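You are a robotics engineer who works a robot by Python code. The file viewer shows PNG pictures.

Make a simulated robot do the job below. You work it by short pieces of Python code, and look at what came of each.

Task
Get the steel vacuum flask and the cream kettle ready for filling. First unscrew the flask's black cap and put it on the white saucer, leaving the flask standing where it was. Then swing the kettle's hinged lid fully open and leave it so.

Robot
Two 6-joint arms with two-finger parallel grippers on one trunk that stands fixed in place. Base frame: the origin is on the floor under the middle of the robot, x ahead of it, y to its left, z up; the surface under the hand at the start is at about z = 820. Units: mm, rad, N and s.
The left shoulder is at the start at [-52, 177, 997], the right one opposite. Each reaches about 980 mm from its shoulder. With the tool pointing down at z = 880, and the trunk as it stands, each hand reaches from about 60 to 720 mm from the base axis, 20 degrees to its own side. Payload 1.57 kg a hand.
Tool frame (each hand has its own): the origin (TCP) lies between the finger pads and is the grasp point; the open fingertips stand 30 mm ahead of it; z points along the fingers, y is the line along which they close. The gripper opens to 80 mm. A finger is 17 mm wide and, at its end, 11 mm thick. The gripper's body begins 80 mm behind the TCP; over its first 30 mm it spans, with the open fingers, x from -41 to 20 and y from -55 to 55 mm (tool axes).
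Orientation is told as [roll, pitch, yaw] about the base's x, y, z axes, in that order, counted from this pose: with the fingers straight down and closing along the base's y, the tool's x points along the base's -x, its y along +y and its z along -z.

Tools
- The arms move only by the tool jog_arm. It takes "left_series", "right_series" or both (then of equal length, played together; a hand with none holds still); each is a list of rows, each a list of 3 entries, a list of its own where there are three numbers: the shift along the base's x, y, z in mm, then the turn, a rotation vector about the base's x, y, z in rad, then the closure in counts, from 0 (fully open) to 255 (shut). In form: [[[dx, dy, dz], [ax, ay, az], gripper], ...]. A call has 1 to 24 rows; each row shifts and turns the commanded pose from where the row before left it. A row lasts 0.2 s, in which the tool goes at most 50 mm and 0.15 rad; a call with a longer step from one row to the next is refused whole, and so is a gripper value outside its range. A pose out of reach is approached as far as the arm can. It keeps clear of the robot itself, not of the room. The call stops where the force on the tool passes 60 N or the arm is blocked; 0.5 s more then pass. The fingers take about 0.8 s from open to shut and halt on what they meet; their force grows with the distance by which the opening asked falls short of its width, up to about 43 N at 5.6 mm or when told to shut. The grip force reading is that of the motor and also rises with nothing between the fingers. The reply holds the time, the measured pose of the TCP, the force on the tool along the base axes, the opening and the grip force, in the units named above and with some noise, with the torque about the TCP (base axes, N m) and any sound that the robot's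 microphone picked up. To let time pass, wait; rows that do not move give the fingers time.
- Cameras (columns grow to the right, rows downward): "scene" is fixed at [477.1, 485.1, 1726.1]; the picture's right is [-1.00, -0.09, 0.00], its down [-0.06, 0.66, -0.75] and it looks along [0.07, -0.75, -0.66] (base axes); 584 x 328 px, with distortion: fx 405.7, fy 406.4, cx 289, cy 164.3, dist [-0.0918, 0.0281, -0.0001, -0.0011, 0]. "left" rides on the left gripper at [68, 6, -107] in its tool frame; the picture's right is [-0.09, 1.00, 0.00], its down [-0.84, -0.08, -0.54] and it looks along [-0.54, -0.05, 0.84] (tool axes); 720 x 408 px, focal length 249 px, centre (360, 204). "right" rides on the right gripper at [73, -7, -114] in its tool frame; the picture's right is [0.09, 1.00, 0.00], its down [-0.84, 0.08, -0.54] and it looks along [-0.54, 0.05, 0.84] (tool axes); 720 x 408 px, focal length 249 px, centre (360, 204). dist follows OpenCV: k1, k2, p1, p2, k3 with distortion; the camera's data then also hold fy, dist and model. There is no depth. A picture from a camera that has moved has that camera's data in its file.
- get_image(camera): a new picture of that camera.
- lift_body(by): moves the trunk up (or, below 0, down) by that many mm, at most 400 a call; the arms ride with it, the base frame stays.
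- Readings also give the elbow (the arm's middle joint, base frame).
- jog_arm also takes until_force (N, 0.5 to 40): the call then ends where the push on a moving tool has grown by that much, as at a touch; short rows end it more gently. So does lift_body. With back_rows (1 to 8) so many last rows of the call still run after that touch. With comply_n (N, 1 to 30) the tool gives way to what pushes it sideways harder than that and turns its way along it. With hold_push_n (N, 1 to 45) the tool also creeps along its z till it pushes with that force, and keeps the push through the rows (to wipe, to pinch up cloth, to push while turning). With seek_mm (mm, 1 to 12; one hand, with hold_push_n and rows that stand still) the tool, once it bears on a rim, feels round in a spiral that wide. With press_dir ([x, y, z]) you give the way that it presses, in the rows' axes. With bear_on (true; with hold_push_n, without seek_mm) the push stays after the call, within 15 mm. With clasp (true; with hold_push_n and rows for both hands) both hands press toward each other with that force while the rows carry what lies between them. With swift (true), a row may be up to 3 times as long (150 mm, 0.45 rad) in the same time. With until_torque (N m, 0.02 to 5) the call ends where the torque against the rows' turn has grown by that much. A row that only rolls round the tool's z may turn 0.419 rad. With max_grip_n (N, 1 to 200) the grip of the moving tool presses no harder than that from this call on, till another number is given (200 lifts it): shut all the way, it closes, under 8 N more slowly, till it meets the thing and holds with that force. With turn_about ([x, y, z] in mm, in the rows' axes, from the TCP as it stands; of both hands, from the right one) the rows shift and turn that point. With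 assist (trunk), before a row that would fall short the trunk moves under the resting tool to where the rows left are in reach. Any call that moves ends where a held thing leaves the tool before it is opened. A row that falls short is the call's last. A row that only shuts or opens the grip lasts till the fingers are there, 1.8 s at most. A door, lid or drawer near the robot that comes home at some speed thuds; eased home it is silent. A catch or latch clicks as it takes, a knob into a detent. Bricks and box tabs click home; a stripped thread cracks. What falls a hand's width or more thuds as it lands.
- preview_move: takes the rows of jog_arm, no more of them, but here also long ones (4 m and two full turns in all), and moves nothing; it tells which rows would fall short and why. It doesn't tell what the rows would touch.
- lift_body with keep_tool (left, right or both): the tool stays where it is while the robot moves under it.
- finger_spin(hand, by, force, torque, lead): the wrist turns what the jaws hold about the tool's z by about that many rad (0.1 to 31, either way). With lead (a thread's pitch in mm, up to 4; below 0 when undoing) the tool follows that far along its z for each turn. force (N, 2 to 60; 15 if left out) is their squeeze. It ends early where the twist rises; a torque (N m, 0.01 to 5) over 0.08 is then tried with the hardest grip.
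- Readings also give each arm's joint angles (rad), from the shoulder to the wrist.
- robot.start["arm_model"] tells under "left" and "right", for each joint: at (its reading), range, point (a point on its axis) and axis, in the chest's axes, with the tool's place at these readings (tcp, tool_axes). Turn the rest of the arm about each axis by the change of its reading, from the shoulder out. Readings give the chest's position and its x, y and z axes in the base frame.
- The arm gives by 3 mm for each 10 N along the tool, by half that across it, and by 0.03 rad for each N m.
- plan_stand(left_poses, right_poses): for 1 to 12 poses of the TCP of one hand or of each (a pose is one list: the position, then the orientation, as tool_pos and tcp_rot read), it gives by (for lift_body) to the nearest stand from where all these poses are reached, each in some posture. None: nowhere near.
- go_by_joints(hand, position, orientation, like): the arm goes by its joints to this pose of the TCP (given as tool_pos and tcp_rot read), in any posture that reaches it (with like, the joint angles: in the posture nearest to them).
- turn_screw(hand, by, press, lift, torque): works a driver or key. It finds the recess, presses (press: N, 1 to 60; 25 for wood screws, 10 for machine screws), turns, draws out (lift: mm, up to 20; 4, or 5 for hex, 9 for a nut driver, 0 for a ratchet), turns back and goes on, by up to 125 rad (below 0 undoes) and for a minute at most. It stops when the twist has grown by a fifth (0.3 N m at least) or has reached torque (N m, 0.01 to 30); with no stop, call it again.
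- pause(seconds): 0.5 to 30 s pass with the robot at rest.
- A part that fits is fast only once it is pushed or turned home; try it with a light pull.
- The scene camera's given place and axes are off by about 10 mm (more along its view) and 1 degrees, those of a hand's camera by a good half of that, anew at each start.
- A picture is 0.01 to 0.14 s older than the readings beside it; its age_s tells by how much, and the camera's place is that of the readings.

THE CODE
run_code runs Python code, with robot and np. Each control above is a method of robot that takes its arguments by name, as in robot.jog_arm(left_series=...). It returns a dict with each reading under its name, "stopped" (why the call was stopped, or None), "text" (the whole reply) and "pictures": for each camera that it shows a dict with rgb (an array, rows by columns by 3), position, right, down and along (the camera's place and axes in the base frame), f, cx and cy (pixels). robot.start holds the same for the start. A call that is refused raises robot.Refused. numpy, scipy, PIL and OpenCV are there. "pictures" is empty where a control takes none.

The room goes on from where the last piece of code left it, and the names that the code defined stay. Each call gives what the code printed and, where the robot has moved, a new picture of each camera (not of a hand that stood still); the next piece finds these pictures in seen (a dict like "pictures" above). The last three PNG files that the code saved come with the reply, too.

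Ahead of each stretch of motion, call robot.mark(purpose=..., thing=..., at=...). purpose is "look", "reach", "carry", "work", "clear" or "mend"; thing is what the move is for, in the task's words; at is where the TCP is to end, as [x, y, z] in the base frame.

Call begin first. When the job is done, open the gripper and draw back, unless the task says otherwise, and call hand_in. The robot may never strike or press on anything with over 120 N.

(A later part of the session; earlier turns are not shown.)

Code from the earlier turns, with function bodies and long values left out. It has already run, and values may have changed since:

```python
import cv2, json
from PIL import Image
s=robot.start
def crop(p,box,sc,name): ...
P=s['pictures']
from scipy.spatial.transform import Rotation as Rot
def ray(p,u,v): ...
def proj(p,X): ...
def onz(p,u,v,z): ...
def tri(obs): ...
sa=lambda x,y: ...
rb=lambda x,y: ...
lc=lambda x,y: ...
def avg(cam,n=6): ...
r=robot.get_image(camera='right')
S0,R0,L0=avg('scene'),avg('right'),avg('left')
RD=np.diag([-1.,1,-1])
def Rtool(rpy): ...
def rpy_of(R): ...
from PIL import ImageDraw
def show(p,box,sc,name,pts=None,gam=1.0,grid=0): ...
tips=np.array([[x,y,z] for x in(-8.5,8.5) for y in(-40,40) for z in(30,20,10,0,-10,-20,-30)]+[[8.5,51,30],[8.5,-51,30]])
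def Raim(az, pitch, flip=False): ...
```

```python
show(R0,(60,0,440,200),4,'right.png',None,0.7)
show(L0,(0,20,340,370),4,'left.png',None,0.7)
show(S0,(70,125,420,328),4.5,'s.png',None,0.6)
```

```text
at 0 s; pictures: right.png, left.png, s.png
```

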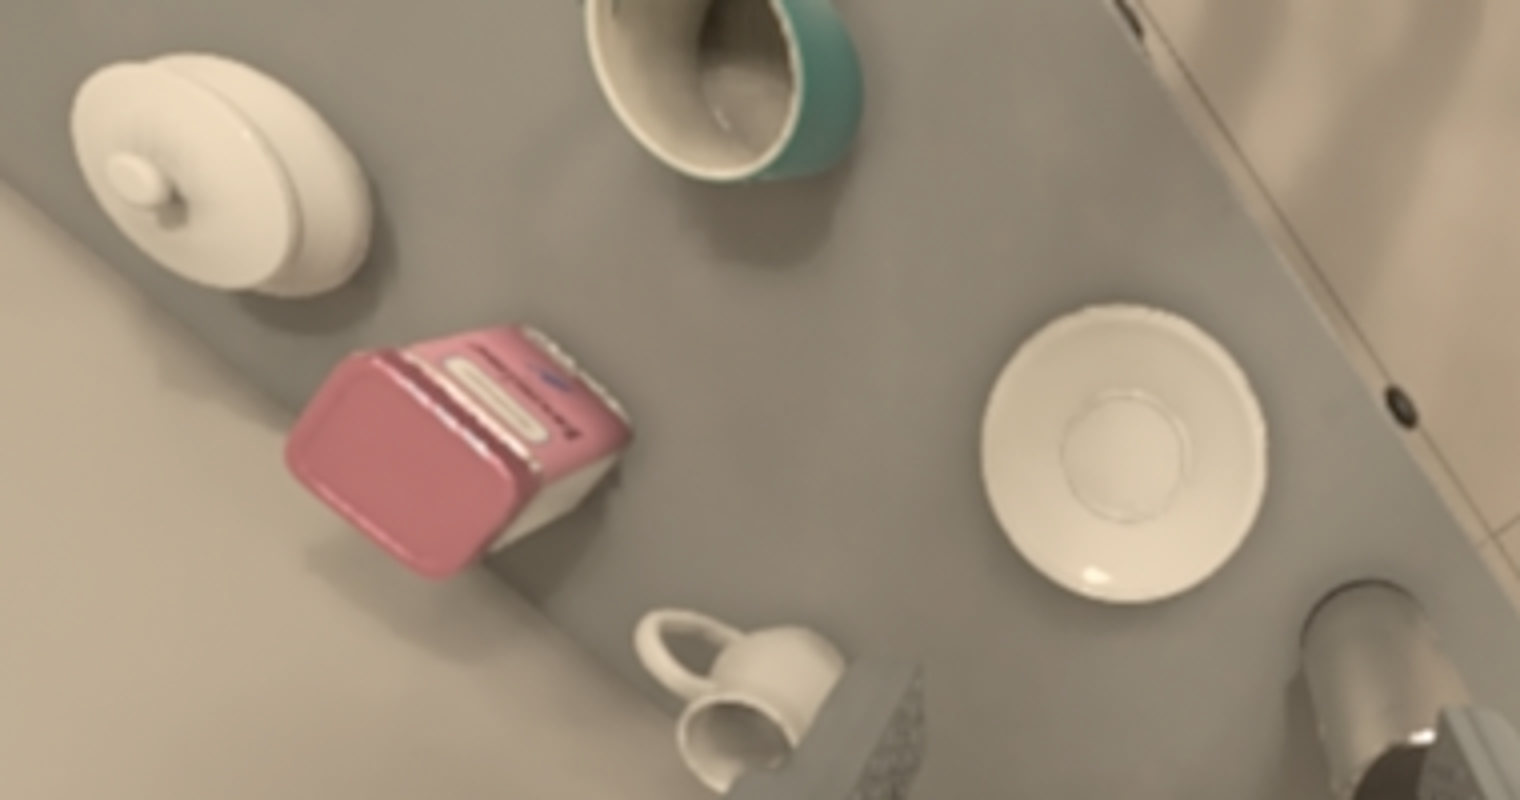

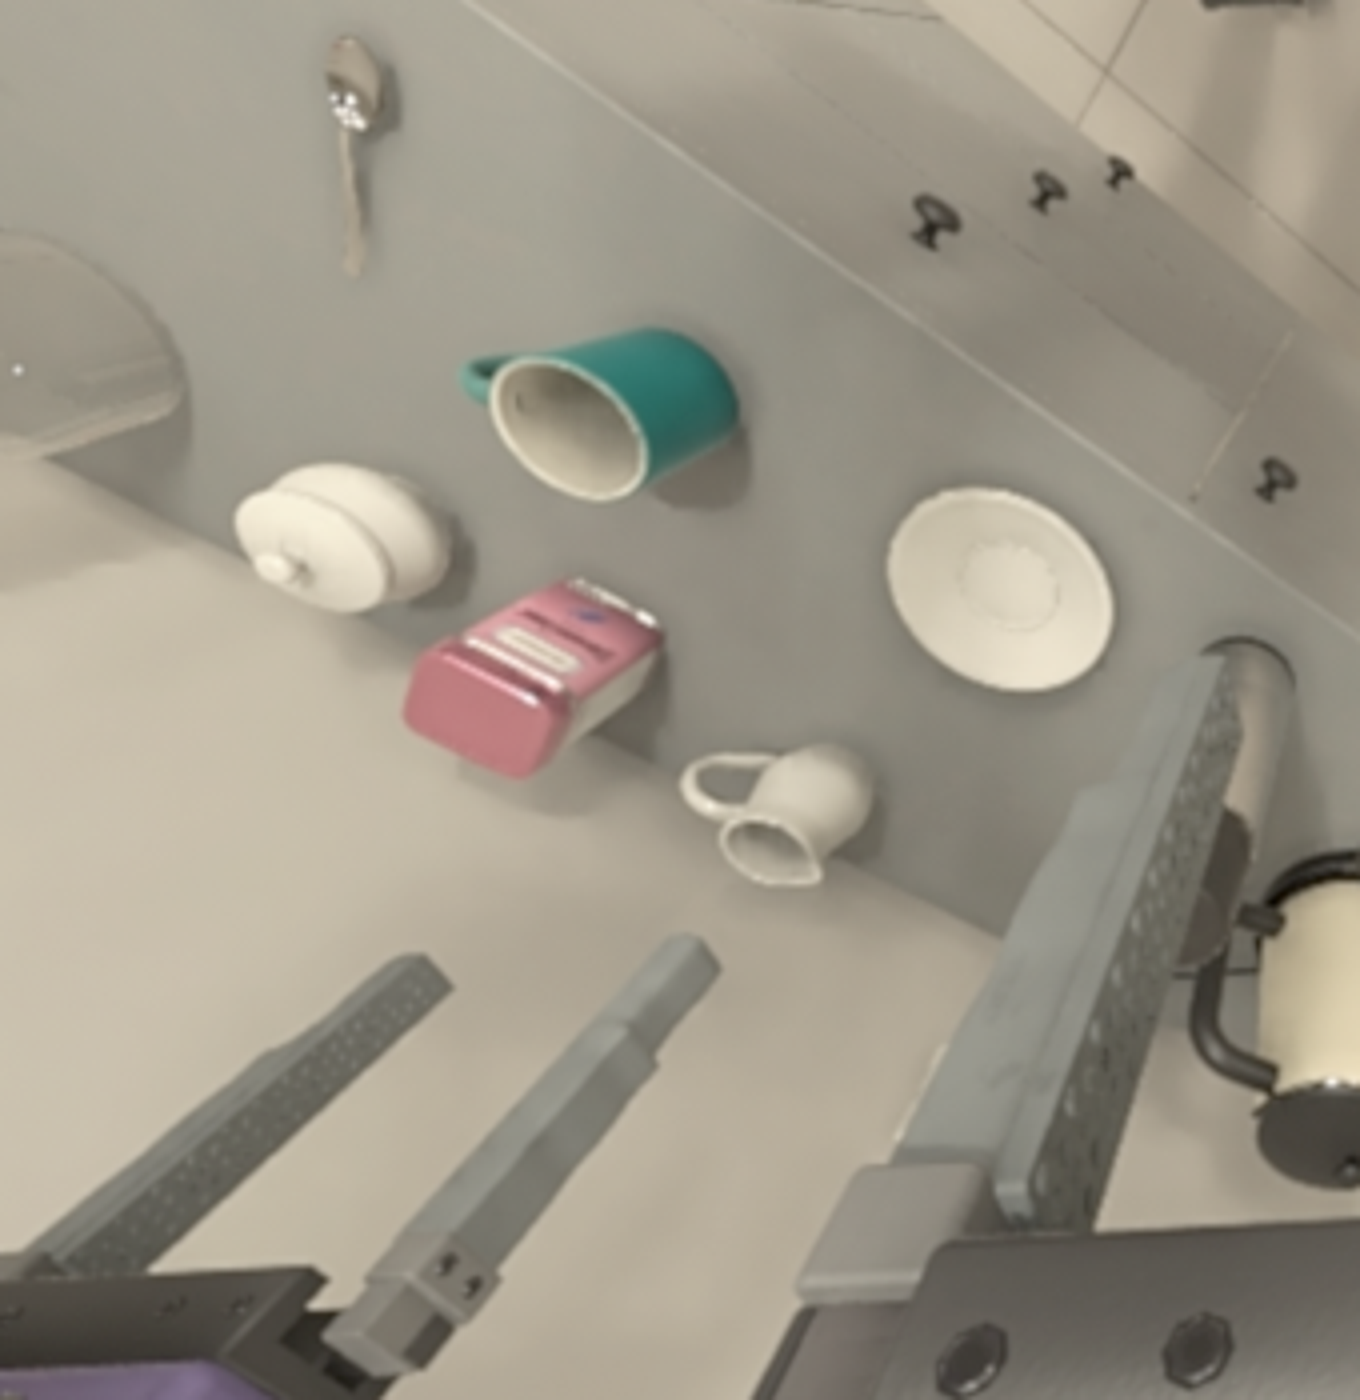

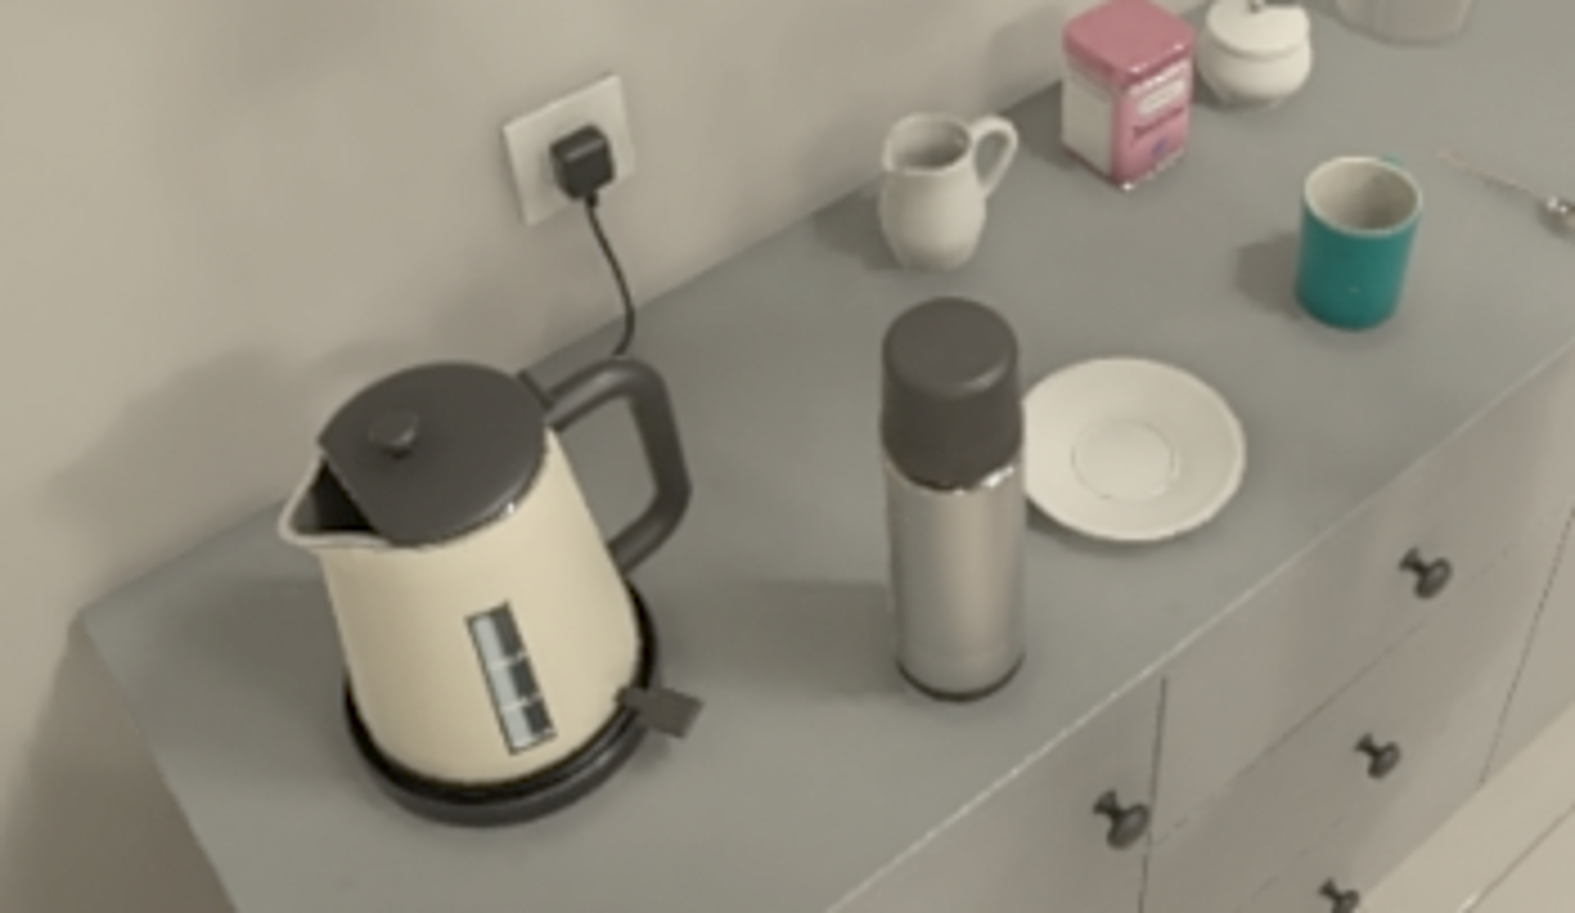

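```python
from scipy.optimize import least_squares
def mk(p,x0,y0,sc): return lambda x,y:(p,x0+x/sc,y0+y/sc)
S0['name']='scene';R0['name']='right';L0['name']='left'
sA,sB=mk(S0,250,0,4.5),mk(S0,70,125,4.5)
rA,rB,rT,rb=mk(R0,80,140,3),mk(R0,60,0,4),mk(R0,220,145,5),mk(R0,280,60,4)
lA,lB,lT,lc=mk(L0,170,140,3.5),mk(L0,0,20,4),mk(L0,220,145,5),mk(L0,200,120,5)
def camR(p):
    M=np.c_[p['right'],p['down'],p['along']]; U,_,V=np.linalg.svd(M); return U@V
def cor(p,c):
    M=camR(p); q=dict(p); q['position']=p['position']+M@c[:3]; M=M@Rot.from_rotvec(c[3:]).as_matrix()
    q['right'],q['down'],q['along']=M.T; return q
W={'well':[sB(1124,460),rB(1125,455),lB(1010,585)],
'sugar':[sA(447,556),rB(138,181),lB(274,567)],
'tin':[sA(318,594),rB(404,468),lB(482,718)],
'dot':[sA(351,710),rB(552,378),lB(590,615)],
'mug':[sA(552,759),lB(571,428)],
'knob':[sB(394,430),rb(561,1023),lc(687,966)],
'dk1':[sB(1127,826),rB(1402,406),lB(1277,473)],
'dk2':[sB(1433,579),lB(937,216)],'dk3':[sB(1383,761),lB(1049,186)],
'so1':[sB(502,127),rA(658,494)],'so2':[sB(616,73),rA(574,441)],'so3':[sB(637,170),rA(604,360)],
'c1':[rT(1388,470),lT(1008,467)],'c2':[sB(80,615),rT(795,773)],
'sp1':[sA(792,790),lB(345,36)],'sp2':[sA(630,717),lB(354,275)]}
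T0={h:(np.array(s[h+'_tool_pos']),Rtool(s[h+'_tcp_rot'])) for h in('left','right')}
tw=lambda h,x:T0[h][0]+T0[h][1]@np.array(x,float)
def known(g):
    w,xs,a,b,zs,xr,zr=g
    K=[(tw('left',[0,50,30]),sA(920,963)),(tw('left',[0,-40,30]),sA(866,762)),(tw('right',[0,50,30]),sA(474,564)),
     (tw('right',[w,-40,30]),lB(425,954)),(tw('right',[-w,-40,30]),lB(453,987)),(tw('right',[0,50,30]),lB(709,951))]
    for h,T,A,t,sc,ro in(('right',rT,rA,[(352,102),(358,205),(1003,160),(974,262)],[(323,685),(565,692),(1113,711),(1324,718)],[(397,513),(1232,547)]),
                    ('left',lT,lA,[(430,193),(453,295),(1033,148),(1027,250)],[(255,770),(453,761),(954,737),(1171,727)],[(303,620),(1120,572)])):
        for X,o in zip([(w,-40,30),(-w,-40,30),(w,40,30),(-w,40,30)],t): K.append((tw(h,X),T(*o)))
        for y,o in zip((-a,-b,b,a),sc): K.append((tw(h,(xs,y,zs)),A(*o)))
        for y,o in zip((-40,40),ro): K.append((tw(h,(xr,y,zr)),A(*o)))
    return K
names=['scene','right','left']
def ba(W,extra=None,e0=[]):
    keys=list(W); ne=len(e0)
    def res(x):
        C={n:x[6*i:6*i+6] for i,n in enumerate(names)}; out=[]; cache={}
        def cc(p):
            if id(p) not in cache: cache[id(p)]=cor(p,C[p['name']])
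            return cache[id(p)]
        for X,(p,u,v) in known(x[18:25]): out+=list((proj(cc(p),X)[0]-[u,v])/0.6)
        for i,k in enumerate(keys):
            for p,u,v in W[k]: out+=list((proj(cc(p),x[25+ne+3*i:28+ne+3*i])[0]-[u,v])/0.6)
        out+=list(C['scene']/[10,10,15,.017,.017,.017])+list(C['right']/[6,6,8,.01,.01,.01])+list(C['left']/[6,6,8,.01,.01,.01])
        if extra: out+=list(extra(x[25:25+ne],cc))
        return np.array(out)
    x0=np.r_[np.zeros(18),8,18,35,20,-70,9,-55,e0,np.concatenate([tri(W[k])[0] for k in keys])]
    o=least_squares(res,x0,loss='soft_l1',x_scale='jac'); x=o.x
    return {n:x[6*i:6*i+6] for i,n in enumerate(names)},x[18:25],{k:x[25+ne+3*i:28+ne+3*i] for i,k in enumerate(keys)},o.fun,x[25:25+ne]
np.set_printoptions(precision=3,suppress=True,linewidth=160)
C,g,WP,f,_=ba(W)
print(C,g); [print(k,v.round(1)) for k,v in WP.items()]; print(f.round(1))
```

```text
{'scene': array([10.617, -4.045,  1.983, -0.001, -0.012,  0.01 ]), 'right': array([ 1.633, -1.536,  4.629, -0.004,  0.013,  0.001]), 'left': array([ -2.866,  -7.851, -20.488,  -0.011,  -0.005,   0.003])} [  7.702  19.403  33.109  18.137 -86.437   8.353 -67.073]
well [ 461.8 -277.   824.8]
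sugar [ 373.7 -662.9  915.5]
tin [ 471.8 -582.   935.3]
dot [ 445.7 -557.7  850.4]
mug [ 310.8 -443.4  911. ]
knob [ 817.5  -71.1 1057.6]
dk1 [ 447.3 -102.8  681.1]
dk2 [ 241.9 -307.   680.7]
dk3 [ 243.  -310.   435.7]
so1 [ 849.5 -341.5 1023.5]
so2 [ 792.6 -400.  1022.9]
so3 [ 790.  -397.7  944.7]
c1 [778.3 205.8 820.8]
c2 [1089.5 -105.7  820.3]
sp1 [ 121.7 -518.9  826.6]
sp2 [ 230.6 -602.   819. ]
[ 0.5 -0.4  0.1  0.  -1.7  0.6 -1.4  0.2 -0.   0.5 -1.4  0.5  0.3  0.2  0.4  2.8 -0.5 -0.8  0.2  0.1 -0.1 -0.2 -0.3  0.3 -0.3 -0.1  0.2 -0.   0.4 -2.4  0.2
  0.9  1.3  1.3  1.3 -1.2 -0.8 -0.5 -0.7 -1.3 -0.  -0.1  0.  -0.2  0.1  0.1 -0.4  0.1  0.1 -0.3  0.4  0.8 -0.2  0.1  0.2  0.  -0.3 -0.1  1.6  0.8 -0.7 -0.2
  1.7  1.8  0.7  0.5 -0.   1.3 -0.4 -0.7 -0.4 -0.5  0.1 -0.4  0.2  0.1  0.1  0.2 -0.1  0.1  0.1  0.3  0.   0.2 -0.3  0.   0.2 -0.2 -0.3 -0.   0.7  0.1 -0.3
 -0.3  0.2 -0.3 -0.  -0.   0.  -0.   0.1  0.2 -0.1  0.1  0.   0.1 -0.   0.  -0.2 -0.3  0.1 -0.2  0.   0.4 -0.1 -0.4 -0.3 -0.5  0.4 -0.7 -0.1 -0.2  0.1 -0.1
 -0.1 -0.4  0.1 -0.2  1.1 -0.4  0.1 -0.1 -0.7  0.6  0.3 -0.3  0.6 -0.4  1.3  0.1 -0.5 -1.3 -2.6 -1.1 -0.5  0.3]
at 0 s; pictures: none, as the robot has not moved
```

```python
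def cor(p,c):
    M=camR(p); q=dict(p); q['position']=p['position']+M@c[:3]; M=M@Rot.from_rotvec(c[3:6]).as_matrix()
    q['right'],q['down'],q['along']=M.T
    if p['name']!='scene':
        q['f']=q['fy']=p['f']*(1+c[6]); q['dist']=np.array([c[7],0,0,0,0])
    return q
def ba(W,extra=None,e0=[]):
    keys=list(W); ne=len(e0)
    def res(x):
        C={n:x[8*i:8*i+8] for i,n in enumerate(names)}; out=[]; cache={}
        def cc(p):
            if id(p) not in cache: cache[id(p)]=cor(p,C[p['name']])
            return cache[id(p)]
        for X,(p,u,v) in known(x[24:31]): out+=list((proj(cc(p),X)[0]-[u,v])/0.6)
        for i,k in enumerate(keys):
            for p,u,v in W[k]: out+=list((proj(cc(p),x[31+ne+3*i:34+ne+3*i])[0]-[u,v])/0.5)
        out+=list(C['scene']/[10,10,15,.017,.017,.017,.01,.01])+list(C['right']/[6,6,10,.01,.01,.01,.03,.02])+list(C['left']/[6,6,10,.01,.01,.01,.03,.02])
        if extra: out+=list(extra(x[31:31+ne],cc))
        return np.array(out)
    x0=np.r_[np.zeros(24),8,18,35,20,-70,9,-55,e0,np.concatenate([tri(W[k])[0] for k in keys])]
    o=least_squares(res,x0,loss='soft_l1',x_scale='jac'); x=o.x
    return {n:x[8*i:8*i+8] for i,n in enumerate(names)},x[24:31],{k:x[31+ne+3*i:34+ne+3*i] for i,k in enumerate(keys)},o.fun,x[31:31+ne]
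def side(q,u,v,c):  # distance of a ray from the vertical axis at c, and height of nearest approach
    o,d=ray(q,u,v); t=(np.array(c[:2])-o[:2])@d[:2]/(d[:2]@d[:2]); X=o+t*d; return np.linalg.norm(X[:2]-c[:2]),X[2]
body=[sB(885,500),sB(893,640),sB(1025,520),sB(1026,640),rT(830,110),rT(870,270),rT(1020,110),lT(518,250),lT(480,400)]
base=[sB(958,701),rT(910,0),rT(850,35),lT(450,171),lT(505,200)]
top=[sB(950,296),sB(882,350),sB(1017,347),rT(1020,479),rT(950,452),lT(385,582)]
def ex(e,cc):
    return [side(cc(p),u,v,e)[0]-e[2] for p,u,v in body]+[np.linalg.norm(onz(cc(p),u,v,821)[:2]-e[:2])-e[3] for p,u,v in base]+[np.linalg.norm(onz(cc(p),u,v,e[4])[:2]-e[:2])-e[5] for p,u,v in top]
C,g,WP,f,e=ba(W,ex,[555,-130,35,34,1075,31])
print(C,g); [print(k,v.round(1)) for k,v in WP.items()]; print(f.round(1)); print(e)
cc=lambda p:cor(p,C[p['name']])
def oncyl(o_,c,r):
    o,d=ray(cc(o_[0]),*o_[1:]); a=d[:2]@d[:2]; w=o[:2]-c[:2]; b=w@d[:2]; t=(-b-np.sqrt(b*b-a*(w@w-r*r)))/a; return o+t*d
print('cap bottom',oncyl(sB(952,489),e,34),side(cc(S0),*sB(881,430)[1:],e),side(cc(S0),*sB(1022,430)[1:],e))
```

```text
{'scene': array([ 7.068, -2.532,  1.083,  0.001, -0.008,  0.006,  0.   ,  0.   ]), 'right': array([ 1.184, -0.876,  6.39 , -0.   ,  0.017, -0.001, -0.006, -0.012]), 'left': array([ -2.808,  -7.135, -19.257,  -0.006,  -0.005,   0.002,  -0.005,  -0.002])} [  7.599  18.015  33.386  18.245 -85.599   7.528 -66.474]
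well [ 459.  -276.5  826.1]
sugar [ 370.9 -673.5  910.1]
tin [ 470.  -584.   935.4]
dot [ 443.2 -559.1  850.7]
mug [ 308.3 -444.2  911.9]
knob [ 815.2  -69.5 1058.2]
dk1 [ 443.1 -102.1  683.1]
dk2 [ 238.  -308.1  681.1]
dk3 [ 237.6 -311.4  435.7]
so1 [ 847.2 -339.7 1024.3]
so2 [ 790.5 -398.3 1023.8]
so3 [ 787.4 -395.8  945.9]
c1 [769.2 205.  827.6]
c2 [1083.6 -103.   822.8]
sp1 [ 117.9 -521.3  827.3]
sp2 [ 227.1 -604.   820. ]
[ 0.6 -0.6  0.   0.2 -2.   0.8 -0.5  0.5  0.6  0.6 -1.2  0.9 -0.2 -0.3 -0.3  2.1 -0.3 -0.6  0.3 -0.  -0.  -0.6  0.   1.1  0.2  0.4 -0.2 -0.7  0.2 -2.6  0.1
  1.1  1.1  1.4  1.  -1.3 -0.8 -0.3 -0.6 -1.4 -0.2 -0.3  0.1 -0.2  0.   0.3 -0.   0.2  0.1 -0.4  0.1  0.9 -0.   0.2  0.1 -0.  -0.2  0.1  1.5  0.9 -0.4  0.1
  0.4  0.5  0.5  0.5  0.   1.2 -0.5 -0.8 -0.7 -0.6  0.1 -0.6  0.3  0.2  0.1  0.3 -0.2  0.2  0.4  0.3 -0.4  0.   0.3  0.6  1.1 -0.1 -0.6  0.3  1.1  0.2 -0.3
 -0.3  0.2 -0.3  0.2  0.1 -0.1  0.2  0.   0.1 -0.   0.  -0.  -0.1  0.  -0.  -0.2 -0.4  0.2 -0.3  0.   0.2 -0.1 -0.3 -0.4 -0.6  0.4 -0.9 -0.1 -0.3  0.1 -0.1
 -0.1 -0.5  0.2 -0.2  0.7 -0.3  0.1  0.  -0.5  0.4  0.   0.   0.2 -0.1  0.6 -0.   1.7 -0.1 -0.2 -0.6 -0.5 -1.2 -1.9 -0.6 -0.5  0.2 -0.2 -0.1 -1.4 -0.  -0.8
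  0.3  1.1  0.6 -1.2  0.8  0.1  0.2  0.5 -0.9  0.1 -0.   0.2  0.3  0.3 -0.6 -1.6  1. ]
[ 549.308 -127.818   38.264   32.539 1081.825   32.645]
cap bottom [ 546.079  -93.972 1012.916] (np.float64(36.220149558339806), np.float64(1022.6546393436888)) (np.float64(35.5213312897486), np.float64(1018.6645993658101))
at 0 s; pictures: none, as the robot has not moved
```

```python
last=s
def pose(h,r=None):
    r=r or last; return np.array(r[h+'_tool_pos'],float),Rtool(r[h+'_tcp_rot'])
def ease(n,a=0.3):
    t=(np.arange(n)+.5)/n; v=np.minimum(1,np.minimum(t,1-t)/a); v=np.sin(v*np.pi/2); return np.r_[0,np.cumsum(v)/v.sum()]
def bez(pts,t):
    pts=[np.array(p,float) for p in pts]
    while len(pts)>1: pts=[a*(1-t)+b*t for a,b in zip(pts,pts[1:])]
    return pts[0]
def torows(Ps,Rs,G):
    if np.isscalar(G): G=[G]*(len(Ps)-1)
    return [[(Ps[i+1]-Ps[i]).tolist(),Rot.from_matrix(Rs[i+1]@Rs[i].T).as_rotvec().tolist(),int(G[i])] for i in range(len(Ps)-1)]
def path(h,p1,R1,n,G,via=(),start=None):
    p0,Ra=start or pose(h); u=ease(n); rv=Rot.from_matrix(R1@Ra.T).as_rotvec()
    tt=np.linspace(0,1,200); B=np.array([bez([p0,*via,p1],t) for t in tt]); L=np.r_[0,np.cumsum(np.linalg.norm(np.diff(B,axis=0),axis=1))]+tt*1e-6
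    Ps=[bez([p0,*via,p1],np.interp(x*L[-1],L,tt)) for x in u]
    return torows(Ps,[Rot.from_rotvec(rv*x).as_matrix()@Ra for x in u],G)
def mx(rows): return max(np.linalg.norm(r[0]) for r in rows),max(np.linalg.norm(r[1]) for r in rows)
def jog(**k):
    global last
    last=robot.jog_arm(**k); print(last['text']); return last
F=np.array([549.5,-128.])
RL=Raim(-55,15); gL=np.r_[F,945]; preL=gL-105*RL[:,2]
RR=Raim(5,90); preR=np.r_[F,1150]
rl=path('left',preL,RL,16,0,via=[preL-110*RL[:,2]]); rr=path('right',preR,RR,16,0,via=[preR+[-15,-10,50]])
print(mx(rl),mx(rr),preL)
print(robot.preview_move(left_series=rl+[[(105*RL[:,2]).tolist(),[0,0,0],0]],right_series=rr+[[[0,0,-90],[0,0,0],0]])['text'])
```

```text
(np.float64(36.16202820865611), np.float64(0.1259087356057502)) (np.float64(18.321322225555974), np.float64(0.006959277300871378)) [491.327 -44.92  972.176]
every row is in reach
at 0 s; pictures: scene
```

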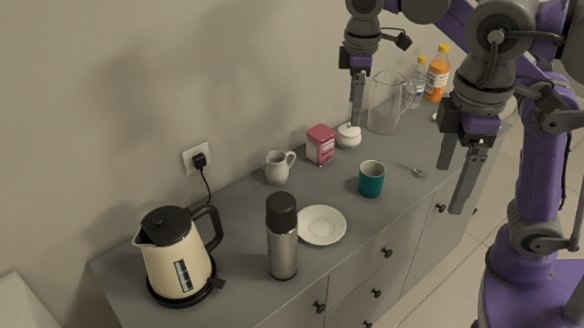

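```python
robot.mark(purpose="reach",thing="steel vacuum flask and its black cap",at=gL.tolist())
jog(left_series=rl,right_series=rr)
def snap(cam,n=4):
    p=avg(cam,n); p['name']=cam; return p
S1,R1,L1=snap('scene'),snap('right'),snap('left')
show(R1,(220,80,520,360),4,'right.png',None,0.7)
show(L1,(220,0,520,340),3.5,'left.png',None,0.7)
```

```text
clock: 3.7
left_tool_pos: [491.5, -46.3, 970.5]
left_tcp_rot: [-0.016, -1.309, -0.944]
left_ft_force: [-0.6, 0.9, 0.3]
left_moment: [-0.03, -0.02, 0.0]
left_finger_gap: 79.9
left_gripper_force: 0.1
left_joint angles: [-0.119, 0.318, 0.0, 2.421, 1.325, 0.831, -1.513]
left_elbow: [98.0, 166.1, 1304.1]
right_tool_pos: [549.5, -127.2, 1147.9]
right_tcp_rot: [0.0, 0.002, 0.084]
right_ft_force: [0.0, -0.3, -0.7]
right_moment: [-0.01, 0.0, 0.0]
right_finger_gap: 80.1
right_gripper_force: 0.0
right_joint angles: [-0.091, 0.52, 0.0, 1.068, -0.016, 1.436, 0.009]
right_elbow: [160.4, -159.2, 1267.4]
left joints allow a turn about the tool's z of: [1.396, -4.538]
right joints allow a turn about the tool's z of: [2.967, -2.967]
trunk travel left (down, up): [-280.0, 48.0]
chest position: [-81.8, 0.9, 1001.9]
chest axes: [[0.9905, 0.0, -0.1376], [0.0, 1.0, 0.0], [0.1376, 0.0, 0.9905]]
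at 4 s; pictures: scene, right, left, right.png, left.png
```

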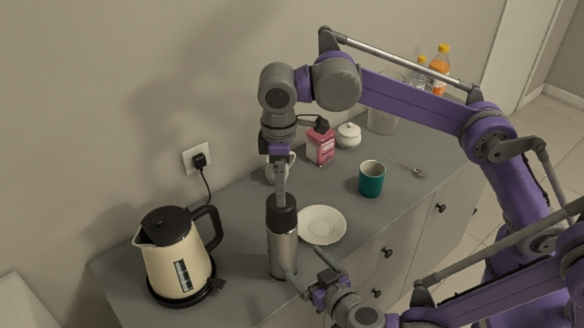

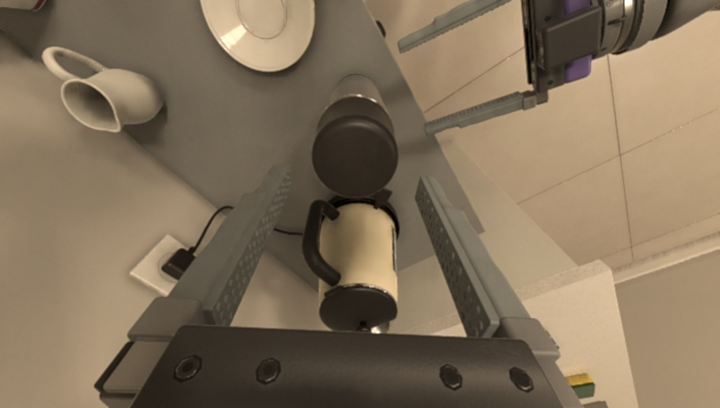

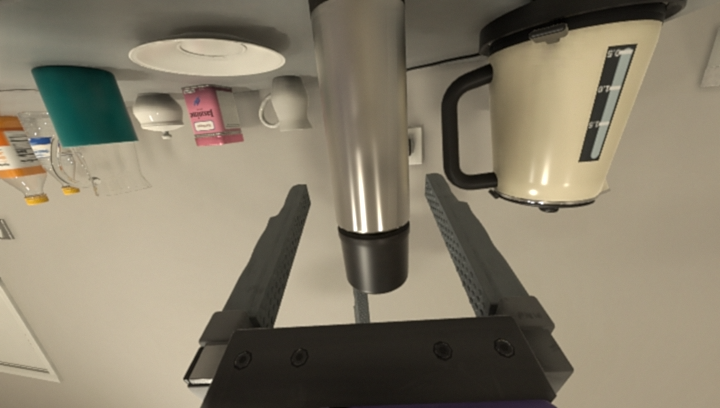

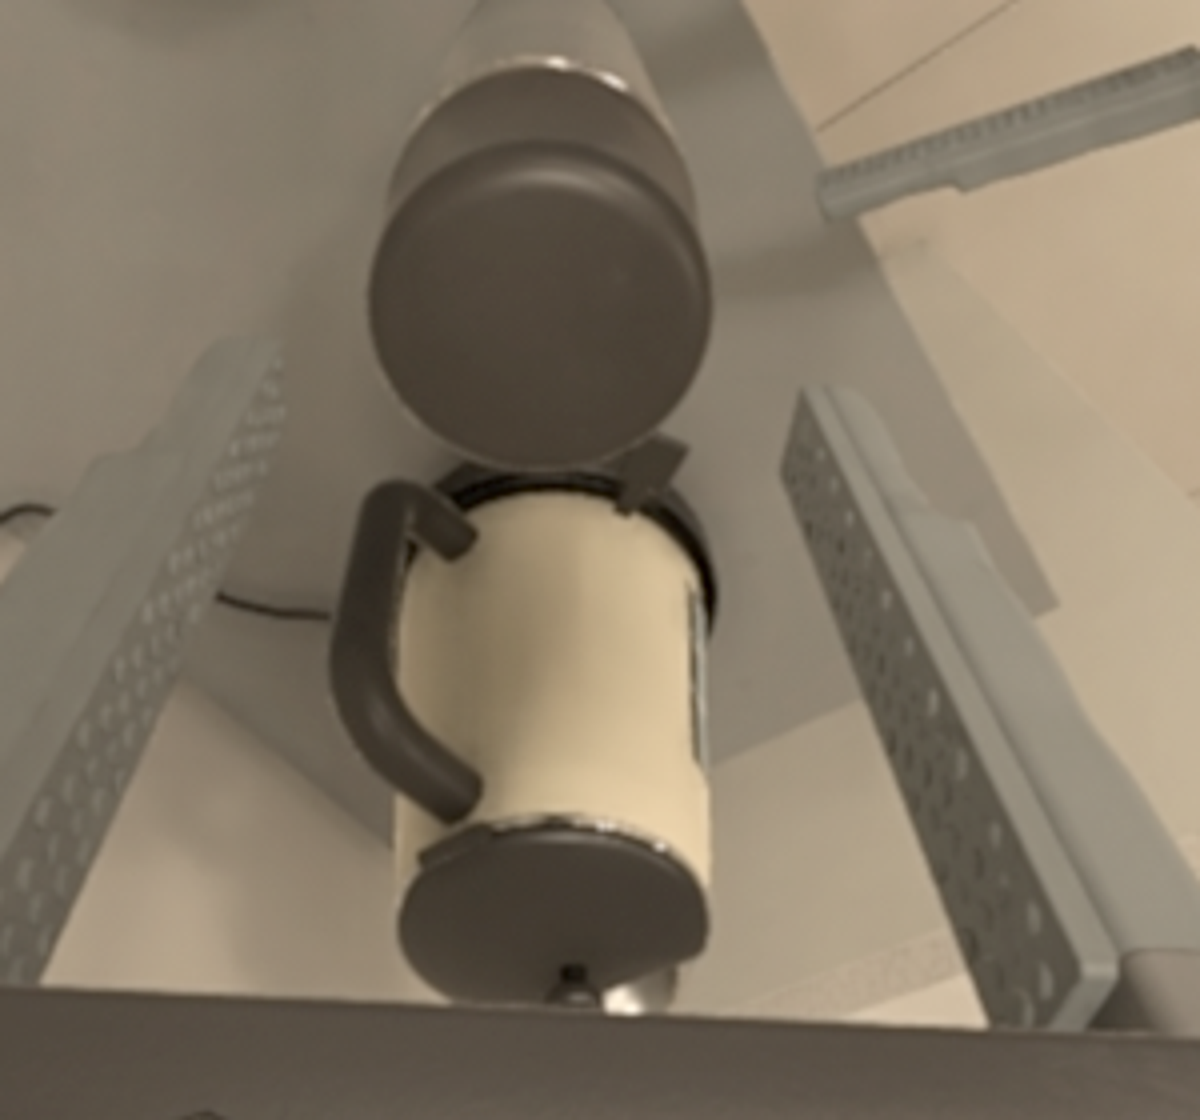

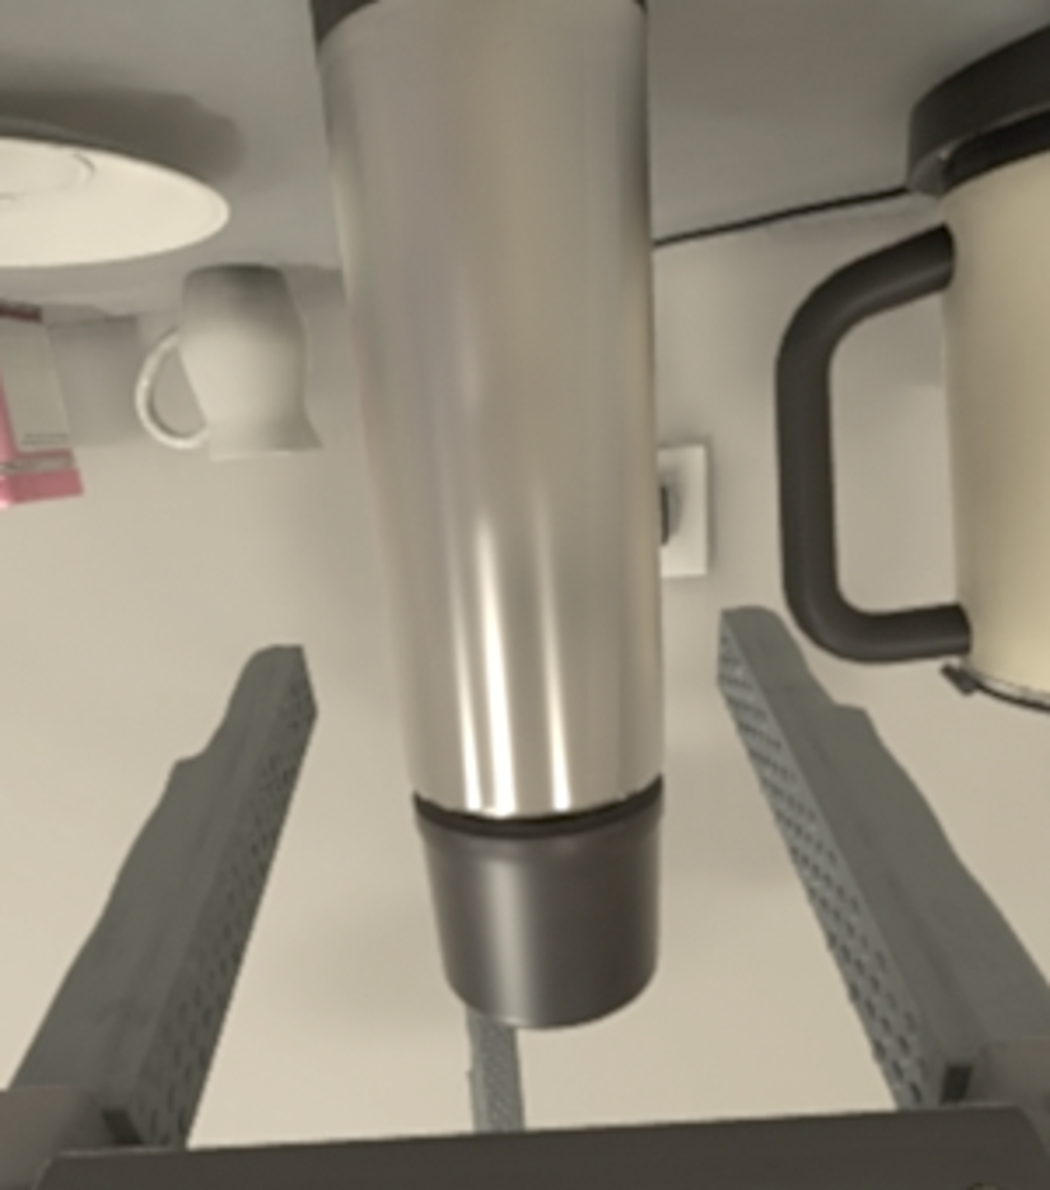

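```python
T1={h:pose(h) for h in('left','right')}
r1=mk(R1,220,80,4); l1=mk(L1,220,0,3.5)
bodyL=[l1(317,55),l1(339,250),l1(362,420),l1(413,790),l1(646,20),l1(652,220),l1(659,470),l1(663,770)]
for p,u,v in bodyL: print(np.round(side(cc(p),u,v,F),1))
capL=[l1(418,825),l1(444,965),l1(662,810),l1(658,950)]
for p,u,v in capL: print('cap',np.round(side(cc(p),u,v,F),1))
print(oncyl(l1(550,1027),F,31),oncyl(l1(540,838),F,35.5),oncyl(l1(540,816),F,36))
topR=[r1(368,300),r1(712,295),r1(545,140),r1(545,470),r1(420,182),r1(665,185),r1(420,425),r1(660,420)]
for z in (1074,1078,1082):
    X=np.array([onz(cc(p),u,v,z)[:2] for p,u,v in topR])
    o=least_squares(lambda c:np.linalg.norm(X-c[:2],axis=1)-c[2],[549,-128,32]); print(z,o.x,o.fun.round(1))
show(L1,(400,0,700,230),5,'left.png',None,0.7)
show(L1,(0,20,330,220),4.5,'left2.png',None,0.7)
tp=np.array([[x,y,30] for x in(-7.6,7.6) for y in(-40,40)])
show(cc(R1),(190,0,560,160),4,'right.png',np.r_[T1['left'][0]+tp@T1['left'][1].T,[WP['well'],WP['dk1']]],0.7)
```

```text
[ 35.2 835.3]
[ 35.8 875.1]
[ 35.4 914. ]
[  34.2 1016.4]
[ 39.8 836.1]
[ 39.9 875.7]
[ 40.  932.7]
[  38.9 1015.6]
cap [  34.  1027.7]
cap [  31.4 1076.5]
cap [  38.3 1028.1]
cap [  35.8 1075.6]
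[ 532.366 -102.165 1081.225] [ 530.905  -97.76  1019.68 ] [ 530.988  -97.124 1013.284]
1074 [ 555.321 -125.365   34.365] [-0.6 -0.3 -0.1  0.5  0.1  0.7  0.3 -0.6]
1078 [ 553.685 -125.637   33.617] [-0.6 -0.3 -0.1  0.5  0.1  0.6  0.3 -0.5]
1082 [ 552.049 -125.909   32.869] [-0.6 -0.3 -0.1  0.5  0.1  0.6  0.3 -0.5]
at 4 s; pictures: left.png, left2.png, right.png
```

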